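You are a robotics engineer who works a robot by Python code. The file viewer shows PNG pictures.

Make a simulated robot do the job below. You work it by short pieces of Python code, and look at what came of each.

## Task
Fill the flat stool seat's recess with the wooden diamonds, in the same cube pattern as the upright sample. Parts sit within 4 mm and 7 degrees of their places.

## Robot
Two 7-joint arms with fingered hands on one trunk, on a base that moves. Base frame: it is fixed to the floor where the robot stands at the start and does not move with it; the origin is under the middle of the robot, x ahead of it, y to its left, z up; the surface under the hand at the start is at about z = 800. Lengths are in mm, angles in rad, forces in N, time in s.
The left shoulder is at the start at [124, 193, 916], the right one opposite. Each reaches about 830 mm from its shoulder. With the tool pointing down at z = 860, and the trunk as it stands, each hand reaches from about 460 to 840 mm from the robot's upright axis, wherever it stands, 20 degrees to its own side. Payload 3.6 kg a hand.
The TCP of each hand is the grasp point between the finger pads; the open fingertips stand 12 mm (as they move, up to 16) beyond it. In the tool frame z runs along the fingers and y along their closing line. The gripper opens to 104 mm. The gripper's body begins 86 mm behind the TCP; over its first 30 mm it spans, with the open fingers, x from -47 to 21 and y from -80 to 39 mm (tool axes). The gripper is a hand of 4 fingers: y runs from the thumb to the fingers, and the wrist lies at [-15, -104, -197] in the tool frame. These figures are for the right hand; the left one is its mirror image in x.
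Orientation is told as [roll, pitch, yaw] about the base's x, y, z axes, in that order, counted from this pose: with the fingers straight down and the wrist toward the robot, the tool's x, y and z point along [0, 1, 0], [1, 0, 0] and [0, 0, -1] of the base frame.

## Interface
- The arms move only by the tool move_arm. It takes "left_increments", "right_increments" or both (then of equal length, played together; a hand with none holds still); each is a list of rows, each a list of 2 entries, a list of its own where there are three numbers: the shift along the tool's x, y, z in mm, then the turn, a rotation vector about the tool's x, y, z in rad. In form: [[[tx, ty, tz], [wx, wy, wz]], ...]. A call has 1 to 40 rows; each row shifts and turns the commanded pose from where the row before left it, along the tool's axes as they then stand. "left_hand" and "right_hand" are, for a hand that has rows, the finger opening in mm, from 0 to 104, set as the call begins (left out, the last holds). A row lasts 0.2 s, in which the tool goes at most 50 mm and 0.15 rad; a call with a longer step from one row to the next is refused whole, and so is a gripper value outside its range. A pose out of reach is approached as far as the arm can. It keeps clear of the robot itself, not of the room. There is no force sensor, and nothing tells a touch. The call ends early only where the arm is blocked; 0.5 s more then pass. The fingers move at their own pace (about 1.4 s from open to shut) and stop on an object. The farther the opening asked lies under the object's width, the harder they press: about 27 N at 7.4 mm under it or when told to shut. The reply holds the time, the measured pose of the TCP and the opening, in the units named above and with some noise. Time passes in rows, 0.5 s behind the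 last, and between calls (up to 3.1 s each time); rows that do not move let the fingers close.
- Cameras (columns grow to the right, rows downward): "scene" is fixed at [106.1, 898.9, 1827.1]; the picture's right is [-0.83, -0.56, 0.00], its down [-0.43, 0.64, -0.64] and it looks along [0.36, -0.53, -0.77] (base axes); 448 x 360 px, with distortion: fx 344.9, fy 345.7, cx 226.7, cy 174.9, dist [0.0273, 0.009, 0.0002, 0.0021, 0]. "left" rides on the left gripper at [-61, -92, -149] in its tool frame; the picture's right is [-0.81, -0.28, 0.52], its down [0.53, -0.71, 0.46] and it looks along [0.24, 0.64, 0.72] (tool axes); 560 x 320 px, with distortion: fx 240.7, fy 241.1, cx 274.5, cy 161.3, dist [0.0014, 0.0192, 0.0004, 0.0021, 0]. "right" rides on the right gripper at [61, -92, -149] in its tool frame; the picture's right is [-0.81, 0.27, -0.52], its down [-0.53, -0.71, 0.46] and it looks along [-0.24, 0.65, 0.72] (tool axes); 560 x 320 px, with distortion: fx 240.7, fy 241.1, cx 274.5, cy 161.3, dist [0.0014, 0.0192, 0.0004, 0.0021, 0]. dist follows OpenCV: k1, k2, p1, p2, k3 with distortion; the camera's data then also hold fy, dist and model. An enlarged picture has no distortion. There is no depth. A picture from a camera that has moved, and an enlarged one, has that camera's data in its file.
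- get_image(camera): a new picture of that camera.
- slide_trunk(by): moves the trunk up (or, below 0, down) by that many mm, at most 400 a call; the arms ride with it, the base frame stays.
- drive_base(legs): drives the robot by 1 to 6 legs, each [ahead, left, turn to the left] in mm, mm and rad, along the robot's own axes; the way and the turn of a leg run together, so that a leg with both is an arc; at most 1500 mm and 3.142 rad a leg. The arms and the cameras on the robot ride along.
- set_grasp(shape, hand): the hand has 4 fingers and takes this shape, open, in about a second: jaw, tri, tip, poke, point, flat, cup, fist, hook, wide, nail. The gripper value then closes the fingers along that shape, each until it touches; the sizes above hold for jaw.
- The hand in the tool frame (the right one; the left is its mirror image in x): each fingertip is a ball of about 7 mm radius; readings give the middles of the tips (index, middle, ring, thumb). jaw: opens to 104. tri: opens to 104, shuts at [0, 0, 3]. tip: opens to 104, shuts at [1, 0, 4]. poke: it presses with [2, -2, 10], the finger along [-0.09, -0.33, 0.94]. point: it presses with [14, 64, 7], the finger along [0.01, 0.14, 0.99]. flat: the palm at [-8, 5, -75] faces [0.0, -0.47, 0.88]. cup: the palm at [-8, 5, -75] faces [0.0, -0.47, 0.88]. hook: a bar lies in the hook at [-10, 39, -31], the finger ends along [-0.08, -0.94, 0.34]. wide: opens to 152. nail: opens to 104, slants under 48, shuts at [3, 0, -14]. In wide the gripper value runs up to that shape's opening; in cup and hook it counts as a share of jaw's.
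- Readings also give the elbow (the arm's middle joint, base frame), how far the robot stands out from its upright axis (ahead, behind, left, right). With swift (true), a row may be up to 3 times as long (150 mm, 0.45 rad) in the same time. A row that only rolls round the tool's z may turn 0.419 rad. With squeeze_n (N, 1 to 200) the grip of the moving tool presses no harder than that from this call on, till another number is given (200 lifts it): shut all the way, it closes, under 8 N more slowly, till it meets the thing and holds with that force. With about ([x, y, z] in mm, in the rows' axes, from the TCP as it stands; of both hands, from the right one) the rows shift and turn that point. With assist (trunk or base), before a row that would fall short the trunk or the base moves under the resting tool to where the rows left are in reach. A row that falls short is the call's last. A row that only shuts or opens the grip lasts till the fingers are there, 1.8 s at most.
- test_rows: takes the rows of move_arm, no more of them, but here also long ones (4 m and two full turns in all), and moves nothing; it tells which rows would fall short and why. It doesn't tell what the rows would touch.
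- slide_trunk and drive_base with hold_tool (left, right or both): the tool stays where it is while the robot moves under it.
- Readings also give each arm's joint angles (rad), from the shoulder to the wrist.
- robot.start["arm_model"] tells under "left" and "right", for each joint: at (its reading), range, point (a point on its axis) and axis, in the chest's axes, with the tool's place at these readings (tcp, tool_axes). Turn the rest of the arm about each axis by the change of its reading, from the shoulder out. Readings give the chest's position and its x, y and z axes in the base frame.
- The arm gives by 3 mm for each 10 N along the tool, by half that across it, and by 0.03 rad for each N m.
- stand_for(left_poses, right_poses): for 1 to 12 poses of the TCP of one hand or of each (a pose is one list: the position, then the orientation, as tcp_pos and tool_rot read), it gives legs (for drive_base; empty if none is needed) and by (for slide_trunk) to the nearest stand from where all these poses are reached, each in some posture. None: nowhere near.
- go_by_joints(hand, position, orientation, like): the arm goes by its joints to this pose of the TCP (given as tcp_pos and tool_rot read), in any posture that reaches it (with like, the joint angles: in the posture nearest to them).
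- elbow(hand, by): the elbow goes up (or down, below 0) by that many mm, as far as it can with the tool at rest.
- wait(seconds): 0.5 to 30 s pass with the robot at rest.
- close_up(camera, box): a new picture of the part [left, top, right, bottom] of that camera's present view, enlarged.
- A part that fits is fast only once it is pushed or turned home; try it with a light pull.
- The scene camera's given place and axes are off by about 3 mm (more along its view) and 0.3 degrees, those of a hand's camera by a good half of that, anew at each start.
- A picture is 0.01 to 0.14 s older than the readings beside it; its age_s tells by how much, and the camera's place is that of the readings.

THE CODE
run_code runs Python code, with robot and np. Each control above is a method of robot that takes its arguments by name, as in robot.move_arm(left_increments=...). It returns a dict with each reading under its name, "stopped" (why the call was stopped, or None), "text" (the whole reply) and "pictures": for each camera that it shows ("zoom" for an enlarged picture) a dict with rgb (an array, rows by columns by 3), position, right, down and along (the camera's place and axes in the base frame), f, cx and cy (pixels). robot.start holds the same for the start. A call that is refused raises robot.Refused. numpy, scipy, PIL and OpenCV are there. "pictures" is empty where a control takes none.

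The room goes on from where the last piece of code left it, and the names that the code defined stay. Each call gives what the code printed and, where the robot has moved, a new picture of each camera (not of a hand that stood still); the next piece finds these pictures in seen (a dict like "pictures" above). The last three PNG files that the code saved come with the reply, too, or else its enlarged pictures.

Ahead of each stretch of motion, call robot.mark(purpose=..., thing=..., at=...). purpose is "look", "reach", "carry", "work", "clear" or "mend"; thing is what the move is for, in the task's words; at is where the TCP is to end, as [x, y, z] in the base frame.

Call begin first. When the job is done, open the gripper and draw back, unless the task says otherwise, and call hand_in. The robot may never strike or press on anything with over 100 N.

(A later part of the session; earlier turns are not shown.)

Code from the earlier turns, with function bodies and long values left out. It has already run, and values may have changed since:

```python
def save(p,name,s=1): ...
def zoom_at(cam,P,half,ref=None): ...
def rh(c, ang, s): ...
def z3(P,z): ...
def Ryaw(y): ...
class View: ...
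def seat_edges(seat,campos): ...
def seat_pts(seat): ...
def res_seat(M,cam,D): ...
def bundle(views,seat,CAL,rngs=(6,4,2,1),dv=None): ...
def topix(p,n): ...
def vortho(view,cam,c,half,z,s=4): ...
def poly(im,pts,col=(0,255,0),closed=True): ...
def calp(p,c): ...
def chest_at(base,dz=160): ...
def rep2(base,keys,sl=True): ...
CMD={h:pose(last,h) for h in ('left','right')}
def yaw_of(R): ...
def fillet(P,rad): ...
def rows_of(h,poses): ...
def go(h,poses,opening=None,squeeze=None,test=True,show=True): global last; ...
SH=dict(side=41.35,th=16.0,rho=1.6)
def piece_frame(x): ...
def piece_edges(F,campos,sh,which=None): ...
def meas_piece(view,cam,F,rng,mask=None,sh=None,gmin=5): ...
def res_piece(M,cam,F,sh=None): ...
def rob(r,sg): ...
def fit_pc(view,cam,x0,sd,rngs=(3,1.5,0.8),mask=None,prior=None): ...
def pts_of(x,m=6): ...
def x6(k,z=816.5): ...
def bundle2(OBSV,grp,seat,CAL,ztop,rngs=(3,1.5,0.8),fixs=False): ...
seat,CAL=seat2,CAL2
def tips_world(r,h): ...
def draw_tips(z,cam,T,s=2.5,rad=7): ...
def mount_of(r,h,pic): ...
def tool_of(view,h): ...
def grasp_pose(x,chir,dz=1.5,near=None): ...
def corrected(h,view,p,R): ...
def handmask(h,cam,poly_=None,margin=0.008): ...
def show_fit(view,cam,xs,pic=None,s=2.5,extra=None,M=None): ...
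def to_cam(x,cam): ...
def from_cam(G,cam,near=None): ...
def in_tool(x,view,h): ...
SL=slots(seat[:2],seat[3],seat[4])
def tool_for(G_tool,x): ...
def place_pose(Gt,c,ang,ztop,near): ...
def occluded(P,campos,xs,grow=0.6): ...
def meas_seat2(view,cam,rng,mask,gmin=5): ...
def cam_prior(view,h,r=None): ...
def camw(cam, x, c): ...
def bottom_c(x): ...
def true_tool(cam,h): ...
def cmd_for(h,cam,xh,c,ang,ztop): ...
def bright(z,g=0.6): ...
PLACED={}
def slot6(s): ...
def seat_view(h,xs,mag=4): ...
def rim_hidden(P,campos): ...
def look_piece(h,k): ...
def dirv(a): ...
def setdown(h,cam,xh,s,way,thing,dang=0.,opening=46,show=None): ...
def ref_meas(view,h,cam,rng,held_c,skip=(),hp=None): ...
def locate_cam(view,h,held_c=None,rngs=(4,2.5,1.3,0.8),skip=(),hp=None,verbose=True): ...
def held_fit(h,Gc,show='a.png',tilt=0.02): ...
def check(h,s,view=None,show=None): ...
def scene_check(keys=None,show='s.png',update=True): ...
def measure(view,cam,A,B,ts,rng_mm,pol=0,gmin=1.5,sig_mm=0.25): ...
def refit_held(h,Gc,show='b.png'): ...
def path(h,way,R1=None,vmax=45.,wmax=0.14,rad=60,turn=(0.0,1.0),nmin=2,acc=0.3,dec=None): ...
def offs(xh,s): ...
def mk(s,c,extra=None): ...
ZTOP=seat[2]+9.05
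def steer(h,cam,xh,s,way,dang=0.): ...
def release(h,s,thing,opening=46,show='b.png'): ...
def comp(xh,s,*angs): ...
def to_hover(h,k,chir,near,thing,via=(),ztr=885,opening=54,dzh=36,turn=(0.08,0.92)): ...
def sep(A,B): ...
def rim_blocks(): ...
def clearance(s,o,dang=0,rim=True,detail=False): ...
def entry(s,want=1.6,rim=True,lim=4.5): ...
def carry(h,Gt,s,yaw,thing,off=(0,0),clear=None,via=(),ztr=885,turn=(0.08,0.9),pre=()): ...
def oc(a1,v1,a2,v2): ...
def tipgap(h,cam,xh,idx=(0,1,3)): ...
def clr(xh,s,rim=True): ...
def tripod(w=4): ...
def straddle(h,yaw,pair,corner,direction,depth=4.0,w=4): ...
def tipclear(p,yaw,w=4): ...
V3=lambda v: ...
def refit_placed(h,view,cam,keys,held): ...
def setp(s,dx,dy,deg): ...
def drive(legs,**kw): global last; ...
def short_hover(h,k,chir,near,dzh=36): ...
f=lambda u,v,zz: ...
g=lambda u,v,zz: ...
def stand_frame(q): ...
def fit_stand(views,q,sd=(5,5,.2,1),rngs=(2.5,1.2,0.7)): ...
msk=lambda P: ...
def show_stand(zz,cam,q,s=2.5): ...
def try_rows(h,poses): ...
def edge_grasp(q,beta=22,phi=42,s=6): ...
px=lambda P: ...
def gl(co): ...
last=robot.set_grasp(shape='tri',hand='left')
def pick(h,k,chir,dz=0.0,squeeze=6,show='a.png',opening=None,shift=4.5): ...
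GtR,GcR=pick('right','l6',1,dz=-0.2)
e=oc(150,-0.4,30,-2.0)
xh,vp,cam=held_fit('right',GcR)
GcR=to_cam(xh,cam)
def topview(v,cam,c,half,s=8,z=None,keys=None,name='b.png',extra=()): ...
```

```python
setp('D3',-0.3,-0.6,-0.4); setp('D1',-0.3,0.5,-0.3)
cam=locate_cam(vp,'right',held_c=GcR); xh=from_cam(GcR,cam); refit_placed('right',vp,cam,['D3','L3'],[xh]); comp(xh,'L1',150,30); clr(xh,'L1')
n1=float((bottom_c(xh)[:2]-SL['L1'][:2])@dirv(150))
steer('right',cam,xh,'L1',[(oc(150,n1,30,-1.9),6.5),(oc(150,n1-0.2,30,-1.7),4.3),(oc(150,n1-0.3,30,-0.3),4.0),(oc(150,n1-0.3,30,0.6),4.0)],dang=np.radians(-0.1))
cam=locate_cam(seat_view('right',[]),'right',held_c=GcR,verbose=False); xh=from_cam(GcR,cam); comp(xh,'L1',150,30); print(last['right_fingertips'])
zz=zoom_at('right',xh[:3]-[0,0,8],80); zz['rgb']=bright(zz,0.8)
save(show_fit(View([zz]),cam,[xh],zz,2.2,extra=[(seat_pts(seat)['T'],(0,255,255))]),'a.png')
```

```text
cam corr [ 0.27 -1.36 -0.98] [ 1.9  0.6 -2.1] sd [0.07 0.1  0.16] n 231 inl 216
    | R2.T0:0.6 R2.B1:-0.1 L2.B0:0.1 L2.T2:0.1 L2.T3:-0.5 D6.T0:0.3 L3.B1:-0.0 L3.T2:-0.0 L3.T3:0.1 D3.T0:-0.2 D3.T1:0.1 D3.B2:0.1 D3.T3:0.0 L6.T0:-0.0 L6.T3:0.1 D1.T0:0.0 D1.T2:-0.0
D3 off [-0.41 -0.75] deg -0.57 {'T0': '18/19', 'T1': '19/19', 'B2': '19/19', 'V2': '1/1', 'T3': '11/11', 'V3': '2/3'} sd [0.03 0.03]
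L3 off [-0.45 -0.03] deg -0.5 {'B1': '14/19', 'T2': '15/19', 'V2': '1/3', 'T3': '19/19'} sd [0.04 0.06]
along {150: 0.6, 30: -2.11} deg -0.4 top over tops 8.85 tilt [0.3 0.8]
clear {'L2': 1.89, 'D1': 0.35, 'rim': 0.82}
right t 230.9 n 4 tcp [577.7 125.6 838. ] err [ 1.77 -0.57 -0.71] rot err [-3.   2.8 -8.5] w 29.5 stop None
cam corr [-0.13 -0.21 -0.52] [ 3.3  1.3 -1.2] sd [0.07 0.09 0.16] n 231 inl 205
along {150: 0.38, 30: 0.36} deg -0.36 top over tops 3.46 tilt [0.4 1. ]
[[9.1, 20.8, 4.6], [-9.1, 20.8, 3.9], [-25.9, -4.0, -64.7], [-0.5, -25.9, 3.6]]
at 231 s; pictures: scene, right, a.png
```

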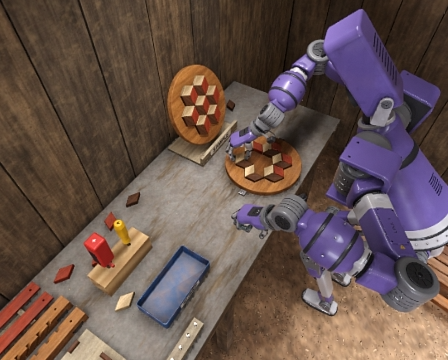

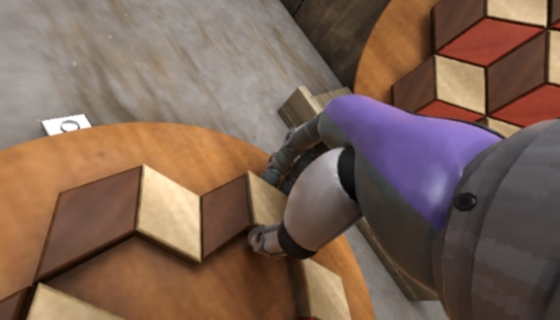

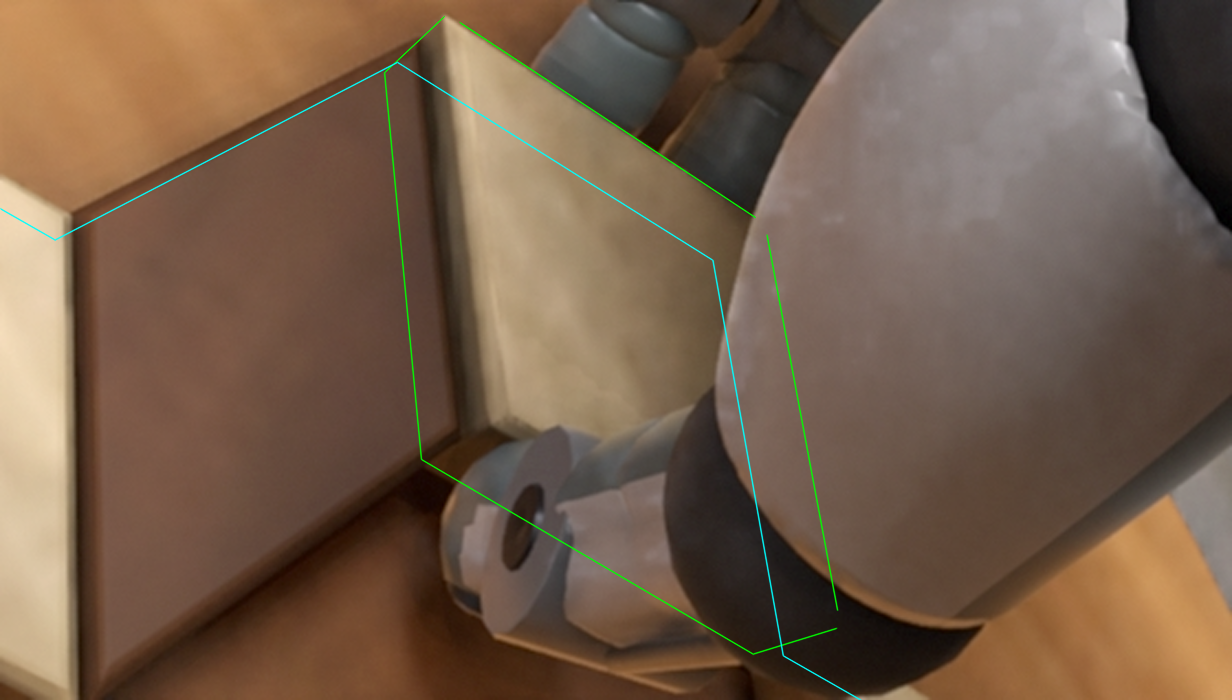

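```python
go('right',[CMD['right']],opening=0,squeeze=1)
release('right','L1','light wooden diamond',opening=46)
to_hover('right','d3',-1,15,'dark wooden diamond',via=[[600,-130,885]],ztr=885)
out=scene_check(['L1','D1','L2','R2'])
x,v,cam,zz=look_piece('right','d3')
```

```text
right t 231.5 n 1 tcp [577.7 125.8 838.2] err [ 1.77 -0.37 -0.51] rot err [-3.   2.8 -8.5] w 29.2 stop None
right t 233.0 n 1 tcp [576.5 126.9 838.2] err [ 0.57  0.73 -0.51] rot err [-1.9  1.1 -5.5] w 45.4 stop None
right t 236.5 n 15 tcp [ 802.8 -149.7  853.2] err [-0.15  0.57 -0.6 ] rot err [ 1.7 -2.7 -1.9] w 52.3 stop None
L1 off [-0.41 -0.57] deg -0.26 T1:-0.09(19) T2:-0.01(19) T3:-0.07(19) sd [0.07 0.12]
D1 off [0.65 0.45] deg -0.81 T2:-0.02(19) T3:0.01(19) sd [0.16 0.13]
L2 off [0.72 0.29] deg -0.32 B0:-0.26(18) T1:-0.03(19) T2:-0.05(19) sd [0.08 0.12]
R2 off [0.48 0.52] deg -0.07 B0:-0.13(3) B1:0.00(19) T2:0.04(9) T3:0.00(19) sd [0.13 0.08]
d3 seen [ 799.63 -144.05  819.03] -44.99 vs map [-2.2  1.9] {'T0': '19/19', 'T1': '19/19', 'B2': '15/19', 'V2': '4/4', 'T3': '18/19', 'V3': '4/4'}
at 236 s; pictures: scene, right, b.png, s.png
```

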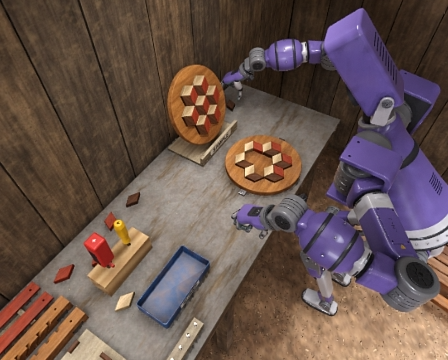

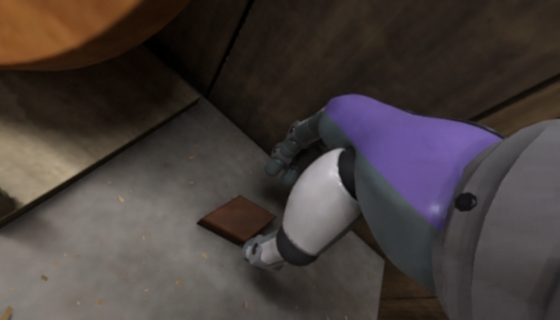

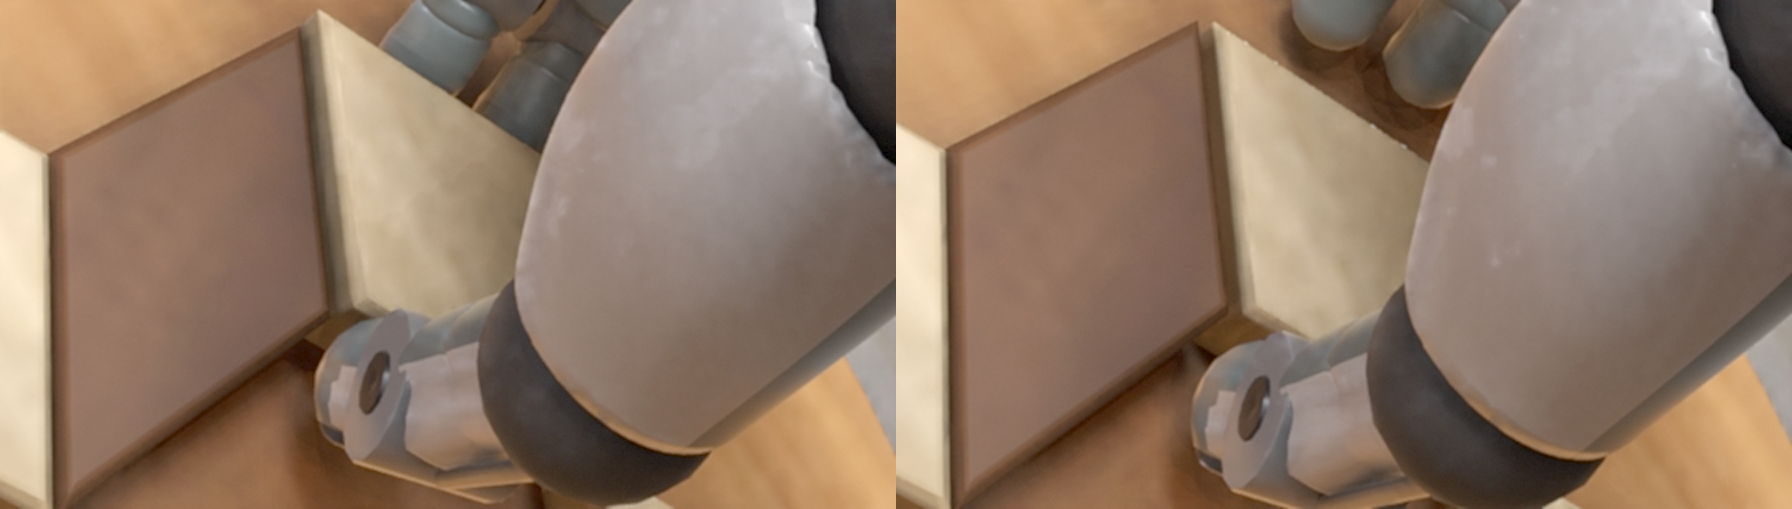

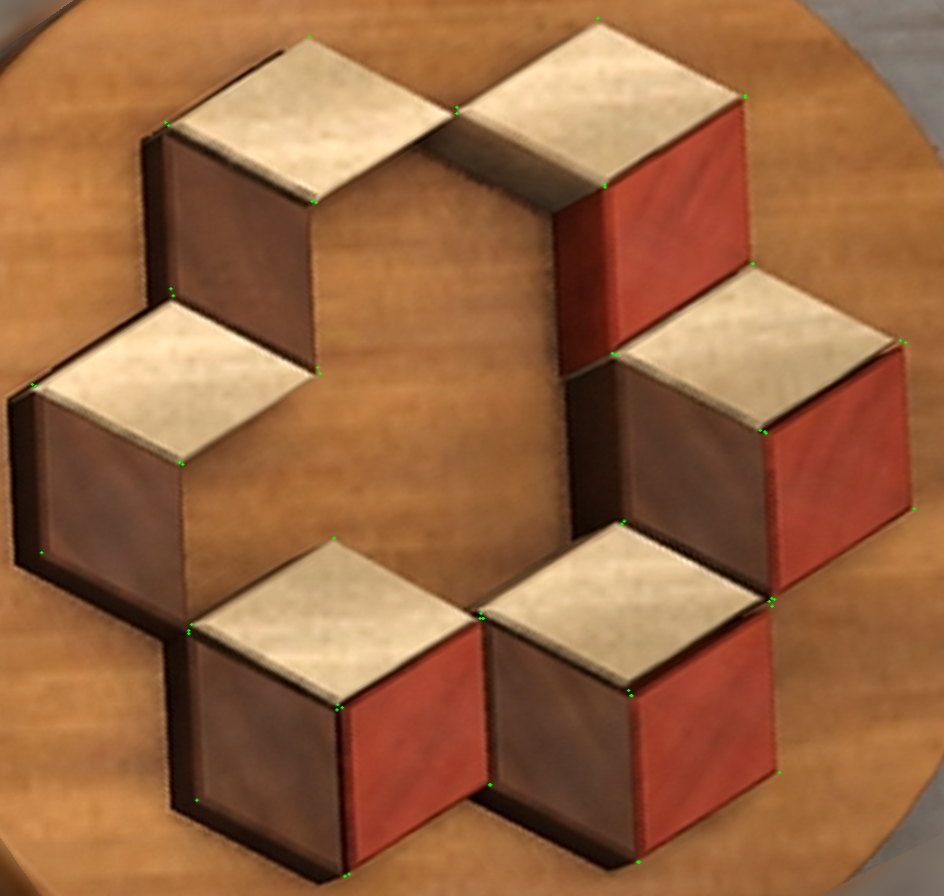

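```python
GtR,GcR=pick('right','d3',-1,dz=0.1,show='b.png')
e=oc(-30,-2.0,-90,-2.5); print(e,clearance('D2',e,rim=False,detail=True))
```

```text
d3 seen [ 799.61 -144.06  819.06] -44.99 vs map [-2.2  1.9] {'T0': '19/19', 'T1': '19/19', 'B2': '15/19', 'V2': '4/4', 'T3': '18/19', 'V3': '3/3'}
right t 237.7 n 4 tcp [ 801.7 -148.7  819.1] err [ 0.62  0.67 -0.52] rot err [ 3.4 -1.2 -2.3] w 52.3 stop None
right t 239.4 n 1 tcp [ 801.7 -148.7  819. ] err [ 0.62  0.67 -0.62] rot err [ 3.4 -1.2 -2.3] w 32.8 stop None
[[8.9, 23.0, 3.7], [-8.1, 23.0, 4.2], [-24.7, -7.5, -60.4], [-0.6, -24.8, 3.2]]
held [ 799.66 -143.41  820.41] -44.89 {'T0': '13/13', 'T1': '17/19', 'B2': '10/16', 'V2': '4/4', 'T3': '3/4'} in tool [ 5.03 -0.04 -1.1 ]
[-0.98   2.457] {'L5': 2.4, 'R2': 2.42, 'L2': 2.91, 'D5': 3.6, 'L1': -0.6}
at 239 s; pictures: scene, right, b.png
```

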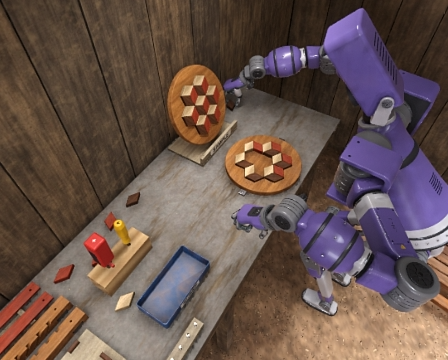

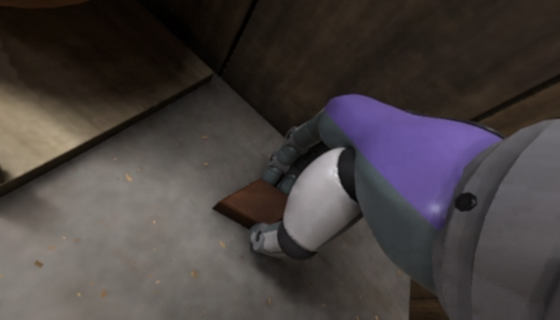

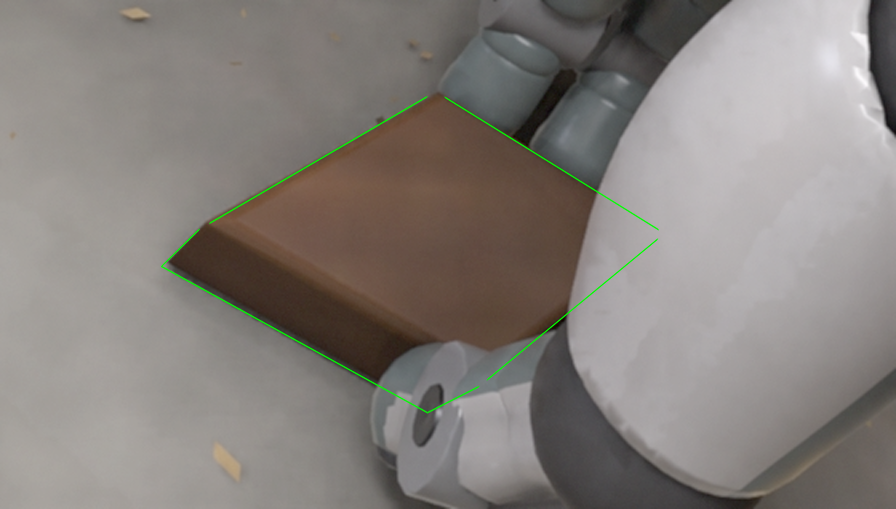

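```python
e=entry('D2',1.6,rim=False)
carry('right',GtR,'D2',-88,'dark wooden diamond',off=e,via=[[610,-120,885]],ztr=885,turn=(0.2,0.92))
xh,vp,cam=held_fit('right',GcR); GcR=to_cam(xh,cam); comp(xh,'D2',-30,-90); clr(xh,'D2',False); print(tipgap('right',cam,xh))
```

```text
entry [-3.25  1.75] {'L5': 1.8, 'R2': 1.82, 'D5': 2.99, 'L1': 1.7}
right t 245.1 n 26 tcp [541.9  65.8 854.3] err [ 1.2   0.99 -0.09] rot err [ 1.9  2.1 -7.1] w 31.9 stop None
[[8.9, 23.0, 3.7], [-8.1, 23.0, 4.2], [-25.3, -4.2, -66.0], [-0.6, -24.8, 3.2]] [2.25, -0.176, -1.785, 1.306, -1.522, 2.011, -0.166]
cam corr [ 1.96 -0.51  0.39] [-0.2 -1.8  0.3] sd [0.08 0.11 0.18] n 255 inl 214
    | R7.T2:0.2 R2.T3:-0.0 D7.T1:0.0 D7.T2:0.0 L2.T1:0.2 L2.T2:-0.1 R6.T2:0.1 R6.T3:-0.1 L3.T1:0.1 L6.T1:0.4 L6.B2:0.0 L7.T0:-0.3 L7.T1:-0.3 L7.B3:0.4 D1.T1:0.6 D1.T2:-0.1 L1.T0:-0.1 L1.T1:-0.1 L1.T2:-0.0
held [548.78  64.68 854.75] -147.87 slip [-0.06 -0.51 -0.44] [-0.21  1.79 -0.79] {'T0': '11/12', 'T1': '19/19', 'B2': '9/9', 'V2': '4/4', 'T3': '3/4'} sd [0.06 0.16 0.27]
along {-30: -1.18, -90: -0.77} deg -0.51 top over tops 20.16 tilt [ 2.  -0.5]
clear {'L5': 0.93, 'R2': 0.65, 'L2': 2.03, 'D5': 2.14, 'L1': 0.31}
[11.411 11.911 10.806]
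at 245 s; pictures: scene, right, a.png
```

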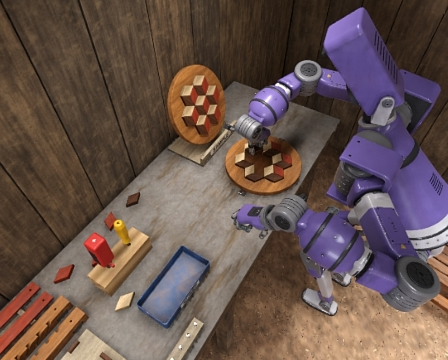

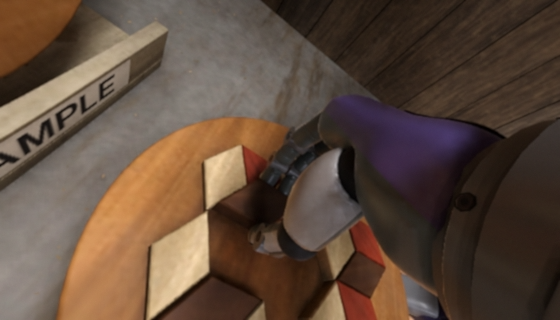

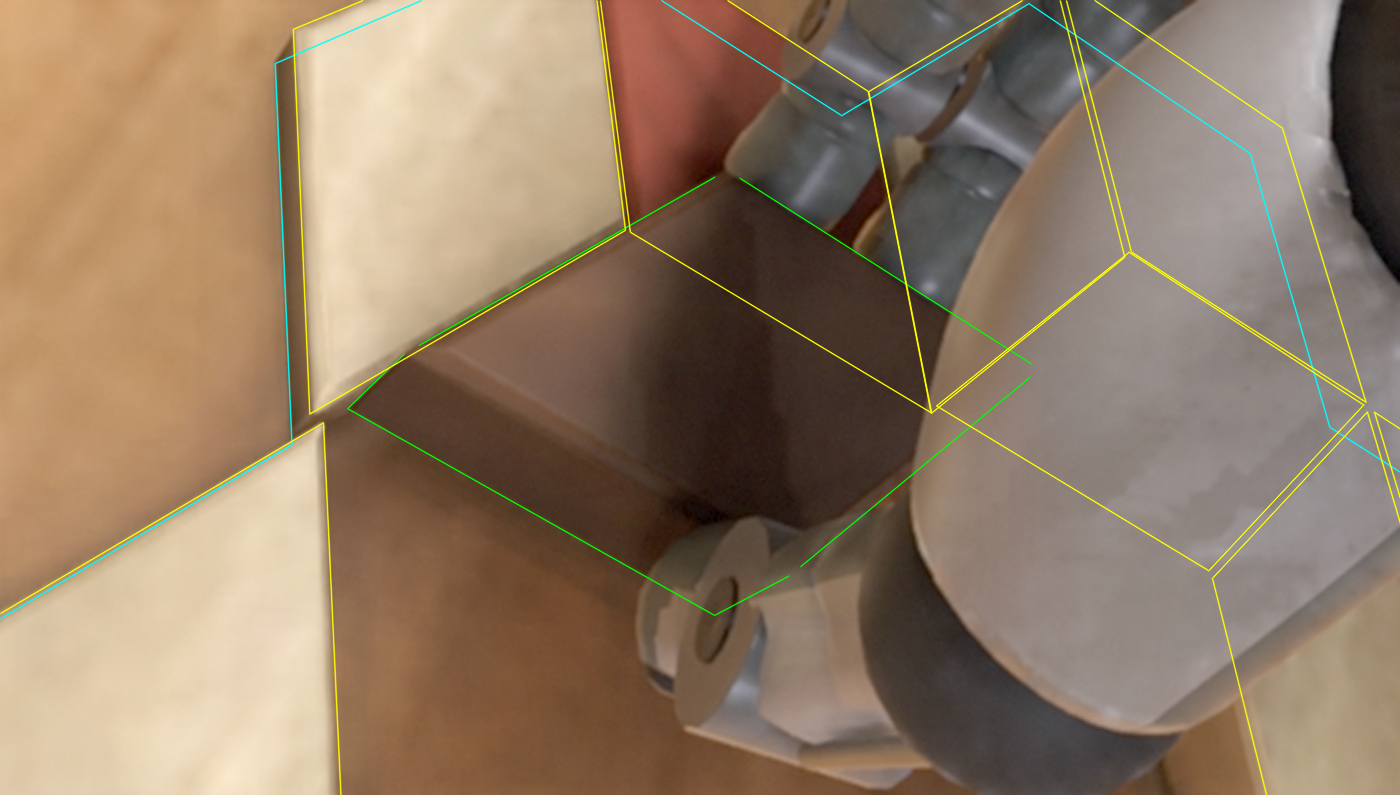

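```python
robot.mark(purpose='carry',thing='dark wooden diamond',at=[SL['D2'][0],SL['D2'][1],ZTOP+12])
steer('right',cam,xh,'D2',[(e,19),(e,15.5),(e,12.9),(oc(-30,-0.9,-90,-0.4),12.7),(oc(-30,-0.1,-90,0.5),12.7)])
print(last['right_joint angles'])
xh,vp,cam=held_fit('right',GcR); comp(xh,'D2',-30,-90); refit_placed('right',vp,cam,['L2','R2'],[xh]); clr(xh,'D2',False); print(tipgap('right',cam,xh))
```

```text
right t 246.4 n 5 tcp [541.8  65.  846.6] err [ 0.53  1.48 -0.32] rot err [ 0.  0. -6.] w 31.9 stop None
[2.238, -0.176, -1.796, 1.307, -1.534, 1.997, -0.171]
cam corr [ 1.69 -0.12 -0.35] [-0.2 -1.4 -0.2] sd [0.09 0.11 0.18] n 250 inl 208
    | R2.T3:0.0 D7.T1:0.0 D7.T2:0.0 L2.T1:0.2 L2.T2:-0.1 R6.T2:0.2 R6.T3:-0.1 L3.T1:0.1 L6.T1:0.4 L6.B2:0.0 L7.T0:-0.3 L7.T1:-0.3 L7.B3:0.4 D1.T1:0.6 D1.T2:-0.1 L1.T0:-0.1 L1.T1:-0.2 L1.T2:-0.0
held [549.47  64.94 846.56] -147.36 slip [0.66 0.16 0.04] [ 0.   -0.44 -0.35] {'T0': '14/14', 'T1': '16/19', 'B2': '2/2', 'V2': '1/3', 'T3': '2/5'} sd [0.1  0.27 0.31]
along {-30: -0.53, -90: -0.85} deg -0.0 top over tops 11.97 tilt [ 1.5 -0.9]
L2 off [0.46 0.1 ] deg 0.02 {'T1': '19/19', 'T2': '19/19', 'V3': '2/2'} sd [0.06 0.08]
R2 off [0.49 0.48] deg 0.0 {'T3': '11/11'} sd [0.6  0.18]
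clear {'L5': 0.75, 'R2': 0.85, 'L2': 1.34, 'D5': 1.95, 'L1': -0.42}
[11.431 11.936 10.873]
at 246 s; pictures: scene, right, a.png
```

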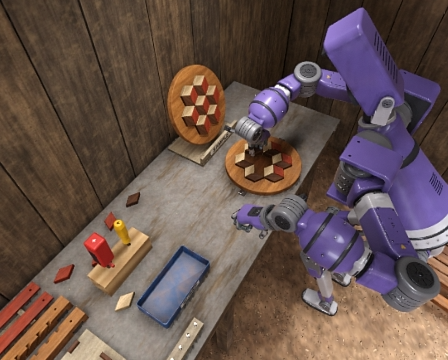

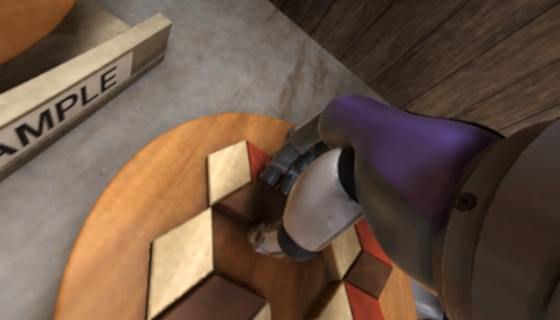

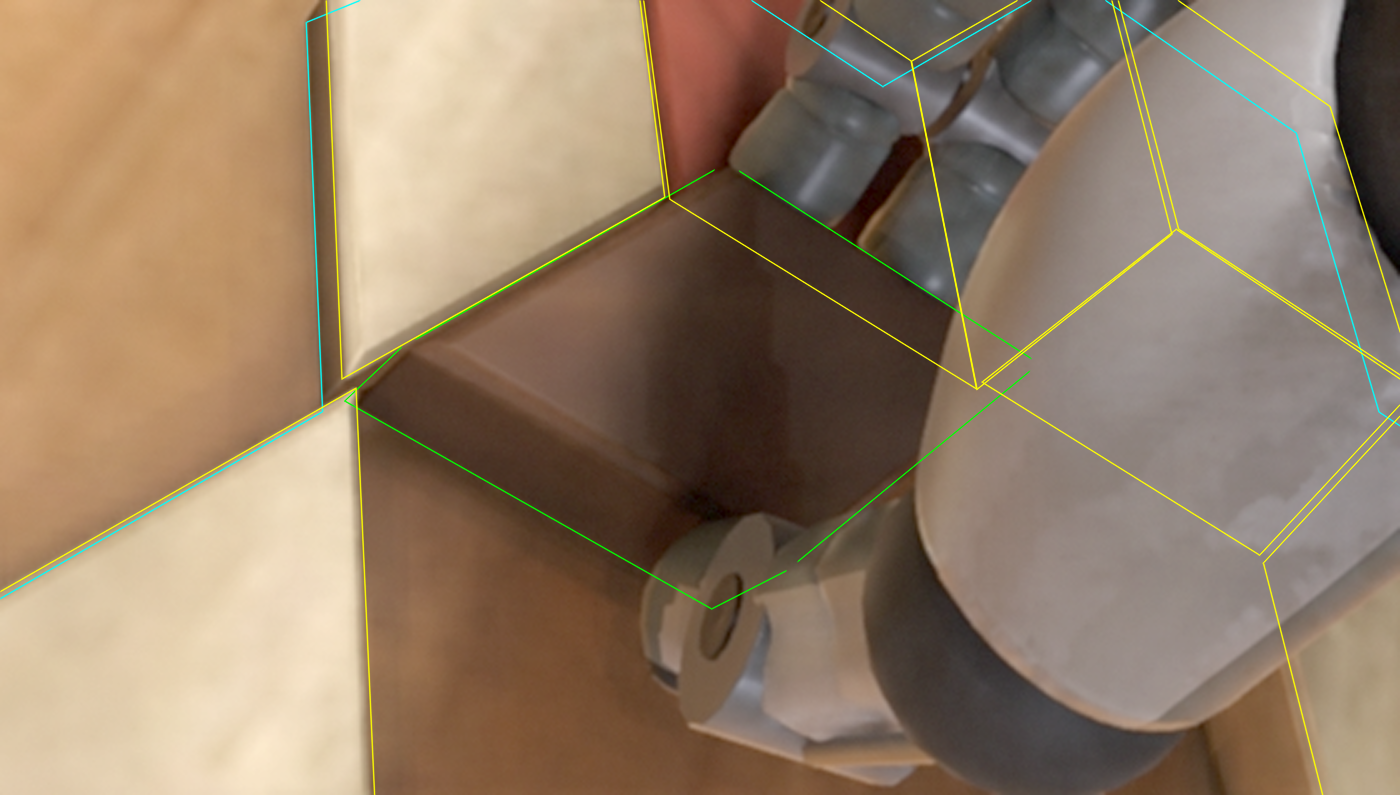

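```python
steer('right',cam,xh,'D2',[(oc(-30,0.1,-90,0.4),12.4),(oc(-30,0.5,-90,1.2),12.4)])
xh,vp,cam=held_fit('right',GcR); comp(xh,'D2',-30,-90); refit_placed('right',vp,cam,['L2','R2','L1'],[xh]); clr(xh,'D2',False); print(last['right_fingertips'])
```

```text
right t 246.9 n 2 tcp [541.8  63.4 845.6] err [ 0.43  1.93 -1.74] rot err [ 0.   0.  -6.1] w 32.0 stop None
cam corr [2.15 0.31 0.06] [-0.1 -0.8 -0.3] sd [0.08 0.11 0.19] n 248 inl 196
    | R7.T2:-0.4 R2.T3:0.5 D7.T1:0.1 D7.T2:0.1 L2.T1:0.1 L2.T2:-0.1 R6.T2:0.2 R6.T3:-0.1 L3.T1:0.1 L6.T1:0.5 L6.B2:0.0 L7.T0:-0.3 L7.T1:-0.2 L7.B3:0.4 D1.T1:0.6 D1.T2:-0.0 L1.T0:-0.1 L1.T1:-0.2 L1.T2:-0.1
held [550.26  63.57 846.48] -147.26 slip [1.3  0.09 0.05] [ 0.1   0.21 -0.29] {'T0': '13/13', 'T1': '16/16', 'B2': '2/2', 'V2': '1/3', 'T3': '6/7'} sd [0.09 0.19 0.26]
along {-30: 0.7, -90: 0.37} deg 0.1 top over tops 11.9 tilt [ 2.2 -0.8]
L2 off [0.37 0.08] deg -0.01 {'T1': '19/19', 'T2': '19/19', 'V3': '2/2'} sd [0.06 0.08]
R2 off [ 0.51 -0.15] deg -0.15 {'T3': '11/11'} sd [0.6  0.18]
L1 off [-0.22 -0.46] deg -0.85 {'T0': '17/17', 'T1': '16/19', 'T2': '19/19', 'V3': '2/2'} sd [0.04 0.07]
clear {'L5': -0.14, 'R2': 0.13, 'L2': 0.03, 'D5': 0.69, 'L1': 0.56}
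[[8.5, 21.5, 3.4], [-8.3, 21.8, 4.5], [-25.3, -4.2, -66.0], [-0.6, -24.8, 3.2]]
at 247 s; pictures: scene, a.png
```

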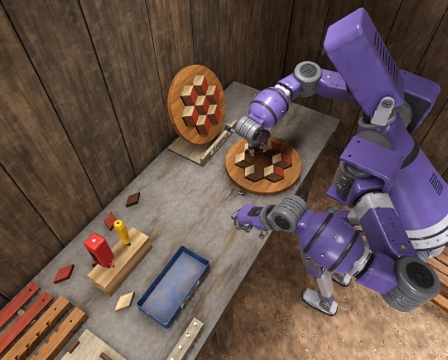

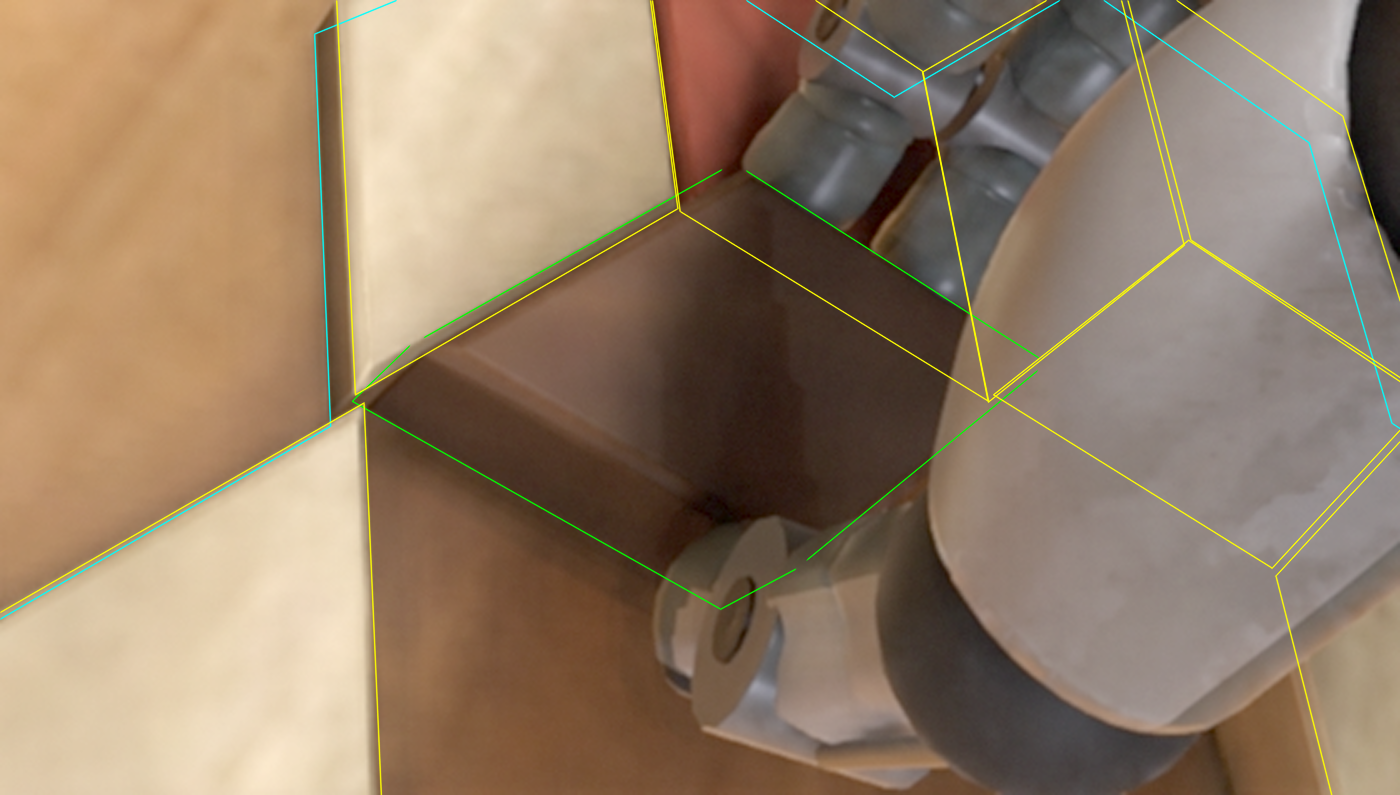

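```python
p0,Rq=CMD['right']
go('right',[(p0+[0.7,0.3,0.0],Rq)],opening=0,squeeze=1)
release('right','D2','dark wooden diamond',opening=42)
v=seat_view('right',[slot6('D2')]); cam=locate_cam(v,'right',skip=('D2',),verbose=False); refit_placed('right',v,cam,['D2'],[])
zz=zoom_at('right',slot6('D2')[:3],80); zz['rgb']=bright(zz,0.6)
save(show_fit(View([zz]),cam,[PLACED['D2']],zz,2.2),'a.png')
```

```text
right t 247.6 n 1 tcp [541.2  62.4 846.5] err [-0.87  0.63 -0.84] rot err [ 0.   0.  -6.1] w 30.5 stop None
right t 248.7 n 1 tcp [541.2  62.4 846.6] err [-0.87  0.63 -0.74] rot err [ 0.   0.  -7.1] w 39.8 stop None
cam corr [ 2.52  0.24 -0.81] [-0.5 -0.5 -0.2] sd [0.07 0.09 0.16] n 260 inl 226
D2 off [1.04 0.31] deg -0.15 {'B0': '4/12', 'V0': '1/2', 'T2': '0/4', 'T3': '8/9'} sd [0.11 0.15]
at 249 s; pictures: scene, right, b.png, a.png
```

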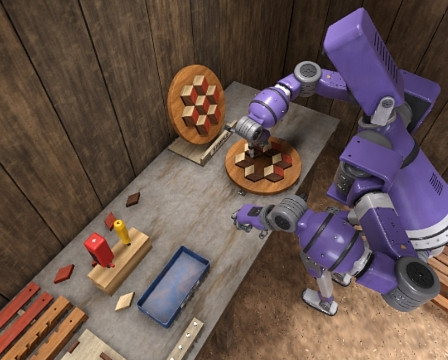

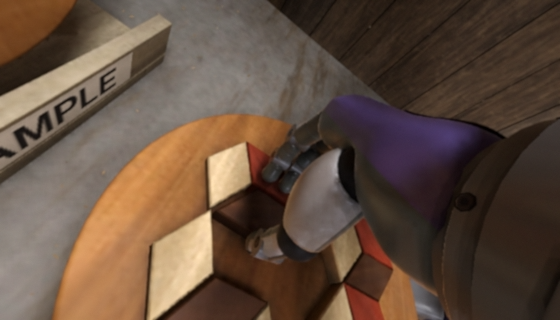

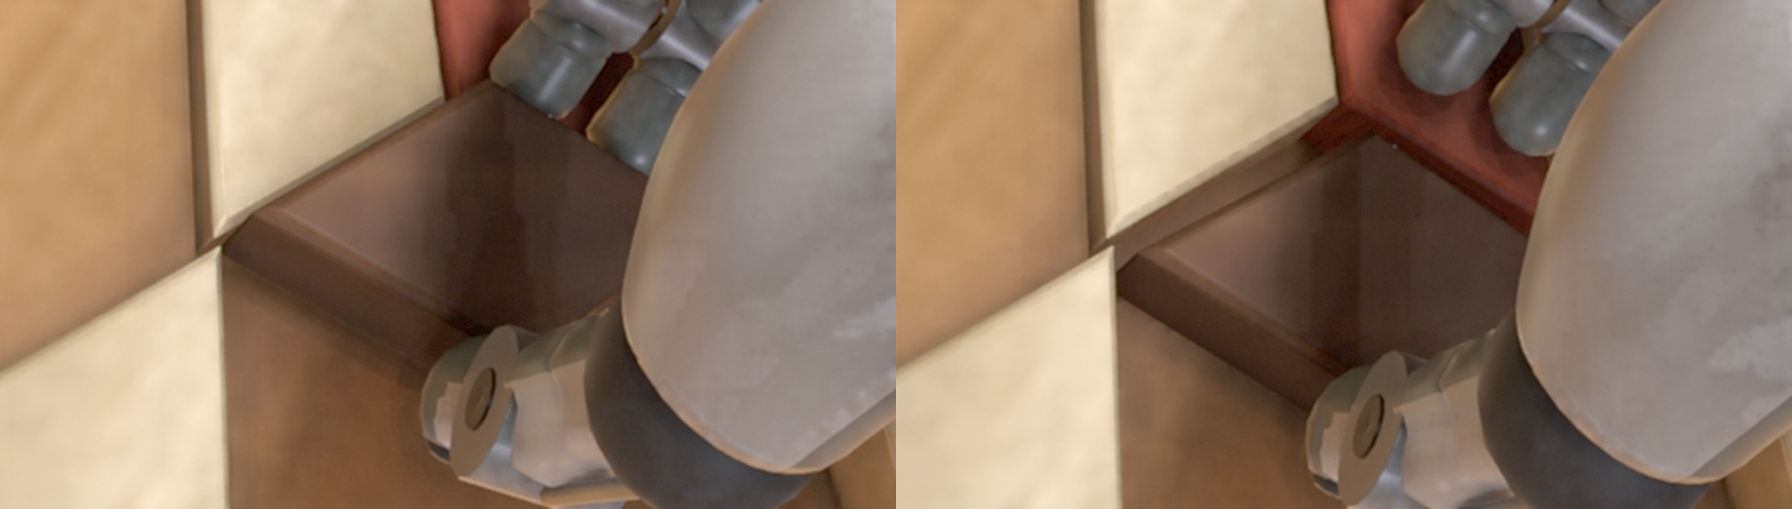

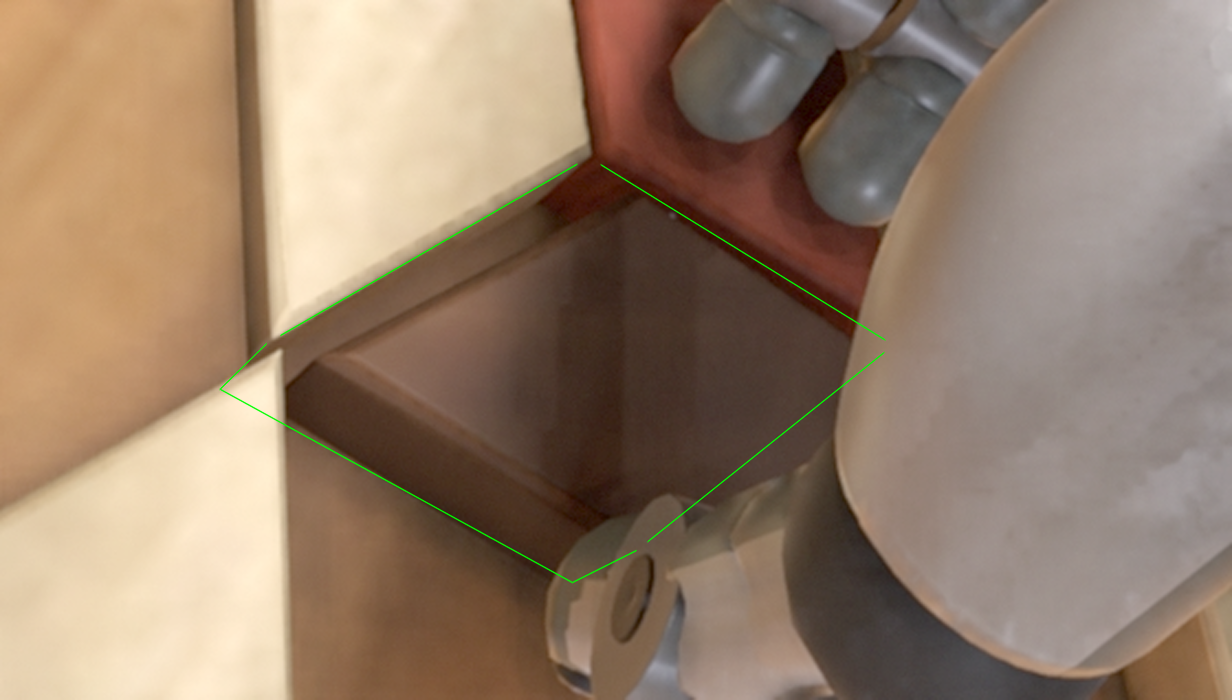

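```python
setp('D2',-6.0,0.0,0); refit_placed('right',v,cam,['D2'],[]); refit_placed('right',v,cam,['D2','R2'],[])
save(show_fit(View([zz]),cam,[PLACED['D2']],zz,2.2),'a.png')
for k,x in PLACED.items():
    o=x[:2]-SL[k][:2]; print(k,o.round(2),'deg',np.degrees(x[3]-SL[k][2]).round(1),{a:round(float(o@dirv(a)),2) for a in {'L':(30,150),'D':(90,150),'R':(30,90)}[k[0]]})
print({k:SL[k].round(1) for k in ('R1','R3','R4','L4','D4')})
```

```text
D2 off [-6.08  0.65] deg -2.06 {'B0': '11/12', 'T2': '0/3', 'T3': '14/19'} sd [0.1  0.13]
D2 off [-6.2   1.02] deg -3.22 {'B0': '13/13', 'T2': '8/8', 'T3': '15/18'} sd [0.07 0.08]
R2 off [ 0.52 -0.36] deg 0.02 {'B1': '1/1', 'T3': '10/10'} sd [0.6  0.19]
R7 [-0.37 -0.32] deg -0.1 {30: -0.48, 90: -0.3}
R5 [ 0.55 -0.39] deg 0.3 {30: 0.26, 90: -0.41}
L5 [0.82 0.83] deg -0.0 {30: 1.13, 150: -0.35}
R2 [ 0.52 -0.36] deg 0.0 {30: 0.25, 90: -0.39}
D7 [-0.2  -0.55] deg -0.2 {90: -0.54, 150: -0.08}
L2 [0.37 0.08] deg -0.0 {30: 0.35, 150: -0.29}
R6 [-0.03 -0.87] deg -0.3 {30: -0.5, 90: -0.87}
D6 [-0.53 -0.04] deg 0.2 {90: -0.02, 150: 0.45}
L3 [-0.45 -0.03] deg -0.5 {30: -0.4, 150: 0.39}
D3 [-0.41 -0.75] deg -0.6 {90: -0.73, 150: 0.02}
D5 [ 0.87 -0.49] deg -0.2 {90: -0.52, 150: -0.99}
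L6 [ 0.43 -0.5 ] deg -1.4 {30: 0.1, 150: -0.62}
L7 [0.6 0.1] deg -0.3 {30: 0.56, 150: -0.49}
D1 [0.65 0.45] deg -0.8 {90: 0.42, 150: -0.37}
L1 [-0.22 -0.46] deg -0.8 {30: -0.44, 150: -0.02}
D2 [-6.2   1.02] deg -3.2 {90: 1.3, 150: 5.98}
{'R1': array([548.2, 101. ,  -0.5]), 'R3': array([483.3, 134.6,  -0.5]), 'R4': array([486.7,  61.6,  -0.5]), 'L4': array([517.4,  81.3,   1.6]), 'D4': array([485. ,  98.1,   0.6])}
at 249 s; pictures: a.png
```

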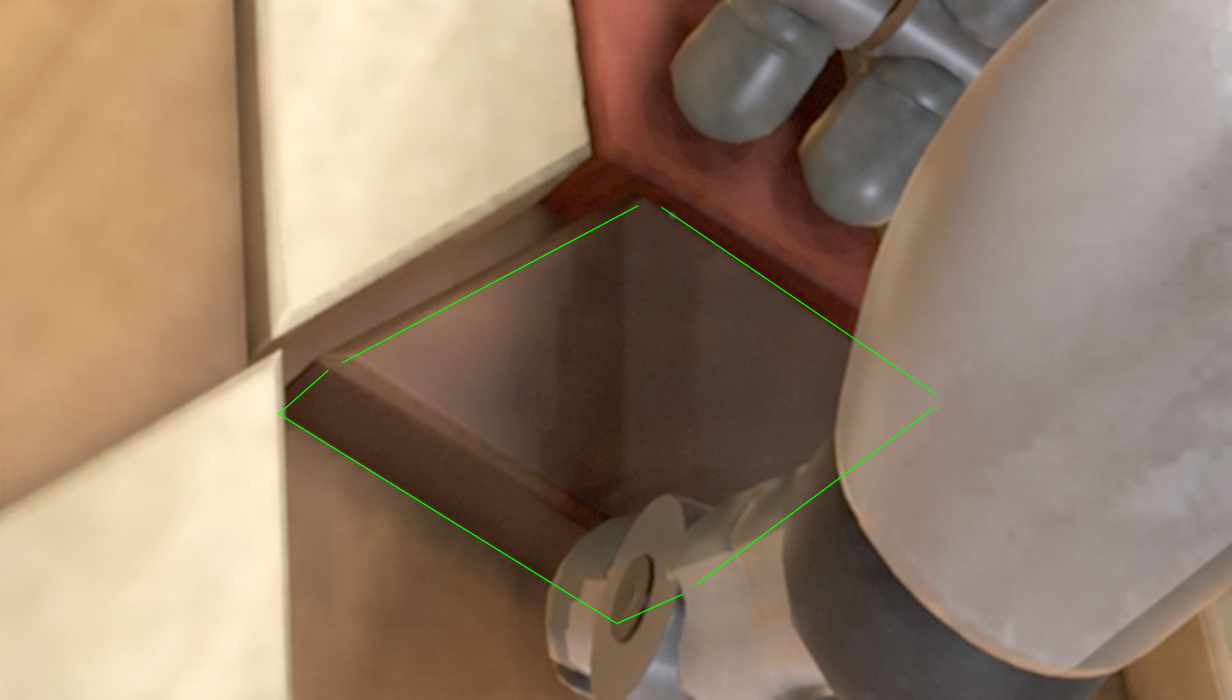

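```python
yawp=np.degrees(seat[3])-60; Rq=Ryaw(np.radians(yawp)); xt,yt=Rq[:2,0],Rq[:2,1]; print(yawp,xt,yt)
c3=SL['R3'][:2]+yt*1.5; c4=SL['R4'][:2]+yt*1.5
print(tipclear(np.r_[c3,0],yawp,0),tipclear(np.r_[c4,0],yawp,0))
p0=CMD['right'][0]; bias=np.array([1.2,1.0,-0.8])
robot.mark(purpose='work',thing='laid light diamonds, pressed outward',at=[c3[0],c3[1],ZTOP+1])
P_=path('right',[p0+[0,0,14],np.r_[c3,ZTOP+26]-bias,np.r_[c3,ZTOP+16]-bias],Rq,rad=10,vmax=20,turn=(0.1,0.9))
print(try_rows('right',P_+[(np.r_[c3,ZTOP],Rq),(np.r_[c4,ZTOP],Rq)]))
go('right',P_[:2],test=False); go('right',P_[2:],opening=0,squeeze=6)
print(last['right_fingertips'],last['right_joint angles'])
v=seat_view('right',[]); cam=locate_cam(v,'right',verbose=True); pt,Rt=true_tool(cam,'right'); print('tool off',((pt[:2]-c3)@np.c_[xt,yt]).round(2),'z',pt[2]-ZTOP,np.degrees(yaw_of(Rt)))
zz=zoom_at('right',np.r_[c3,ZTOP],90); zz['rgb']=bright(zz,0.7)
save(show_fit(View([zz]),cam,[],zz,2.2,extra=[(z3(rh(q_[:2],q_[3],SH['side']),ZTOP-1.2),(255,255,0)) for q_ in PLACED.values()]),'a.png')
```

```text
-57.35865082175147 [0.842 0.539] [ 0.539 -0.842]
{'L3': 2.2, 'D3': 5.7, 'L6': 2.8} {'D5': 0.1, 'L7': 2.2}
every row is in reach
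right fingertips at the last pose, as now bent (base frame): [[510.0, 43.0, 830.0], [495.0, 33.0, 830.0], [463.0, 54.0, 891.0], [472.0, 86.0, 830.0]]
right t 249.5 n 2 tcp [536.1  70.4 861. ] err [ 0.05  1.44 -0.31] rot err [ 1.9  1.2 -3.6] w 39.5 stop None
right t 251.3 n 6 tcp [484.1 133.5 850.9] err [ 1.16  1.21 -0.49] rot err [-3.1 -0.8 -5.9] w 0.0 stop None
[[8.8, 3.1, 4.5], [-9.7, 4.5, 3.9], [-24.6, -6.8, -55.4], [0.0, -7.6, 3.5]] [2.253, -0.316, -1.749, 1.491, -1.691, 1.983, -0.374]
cam corr [ 2.05 -0.95 -0.33] [ 1.4  0.4 -1.3] sd [0.1  0.09 0.11] n 311 inl 284
   T4:-0.1 | R7.T2:1.4 R2.T3:-0.1 D7.T2:0.3 L2.B0:-0.2 L2.T1:0.1 L2.T2:0.0 R6.T2:-0.1 R6.T3:0.2 D6.T1:0.0 D6.T2:0.0 L3.T1:-0.4 L3.T2:-0.3 D3.T2:0.2 D3.T3:-0.1 D1.T2:-0.1 D1.T3:0.2 L1.T1:-0.0 L1.T2:0.1 L1.T3:-0.1 D2.B0:0.1 D2.B1:-0.4 D2.T2:0.1
tool off [1.87 0.99] z 15.915769856445309 -57.73943981856776
at 251 s; pictures: scene, right, a.png
```

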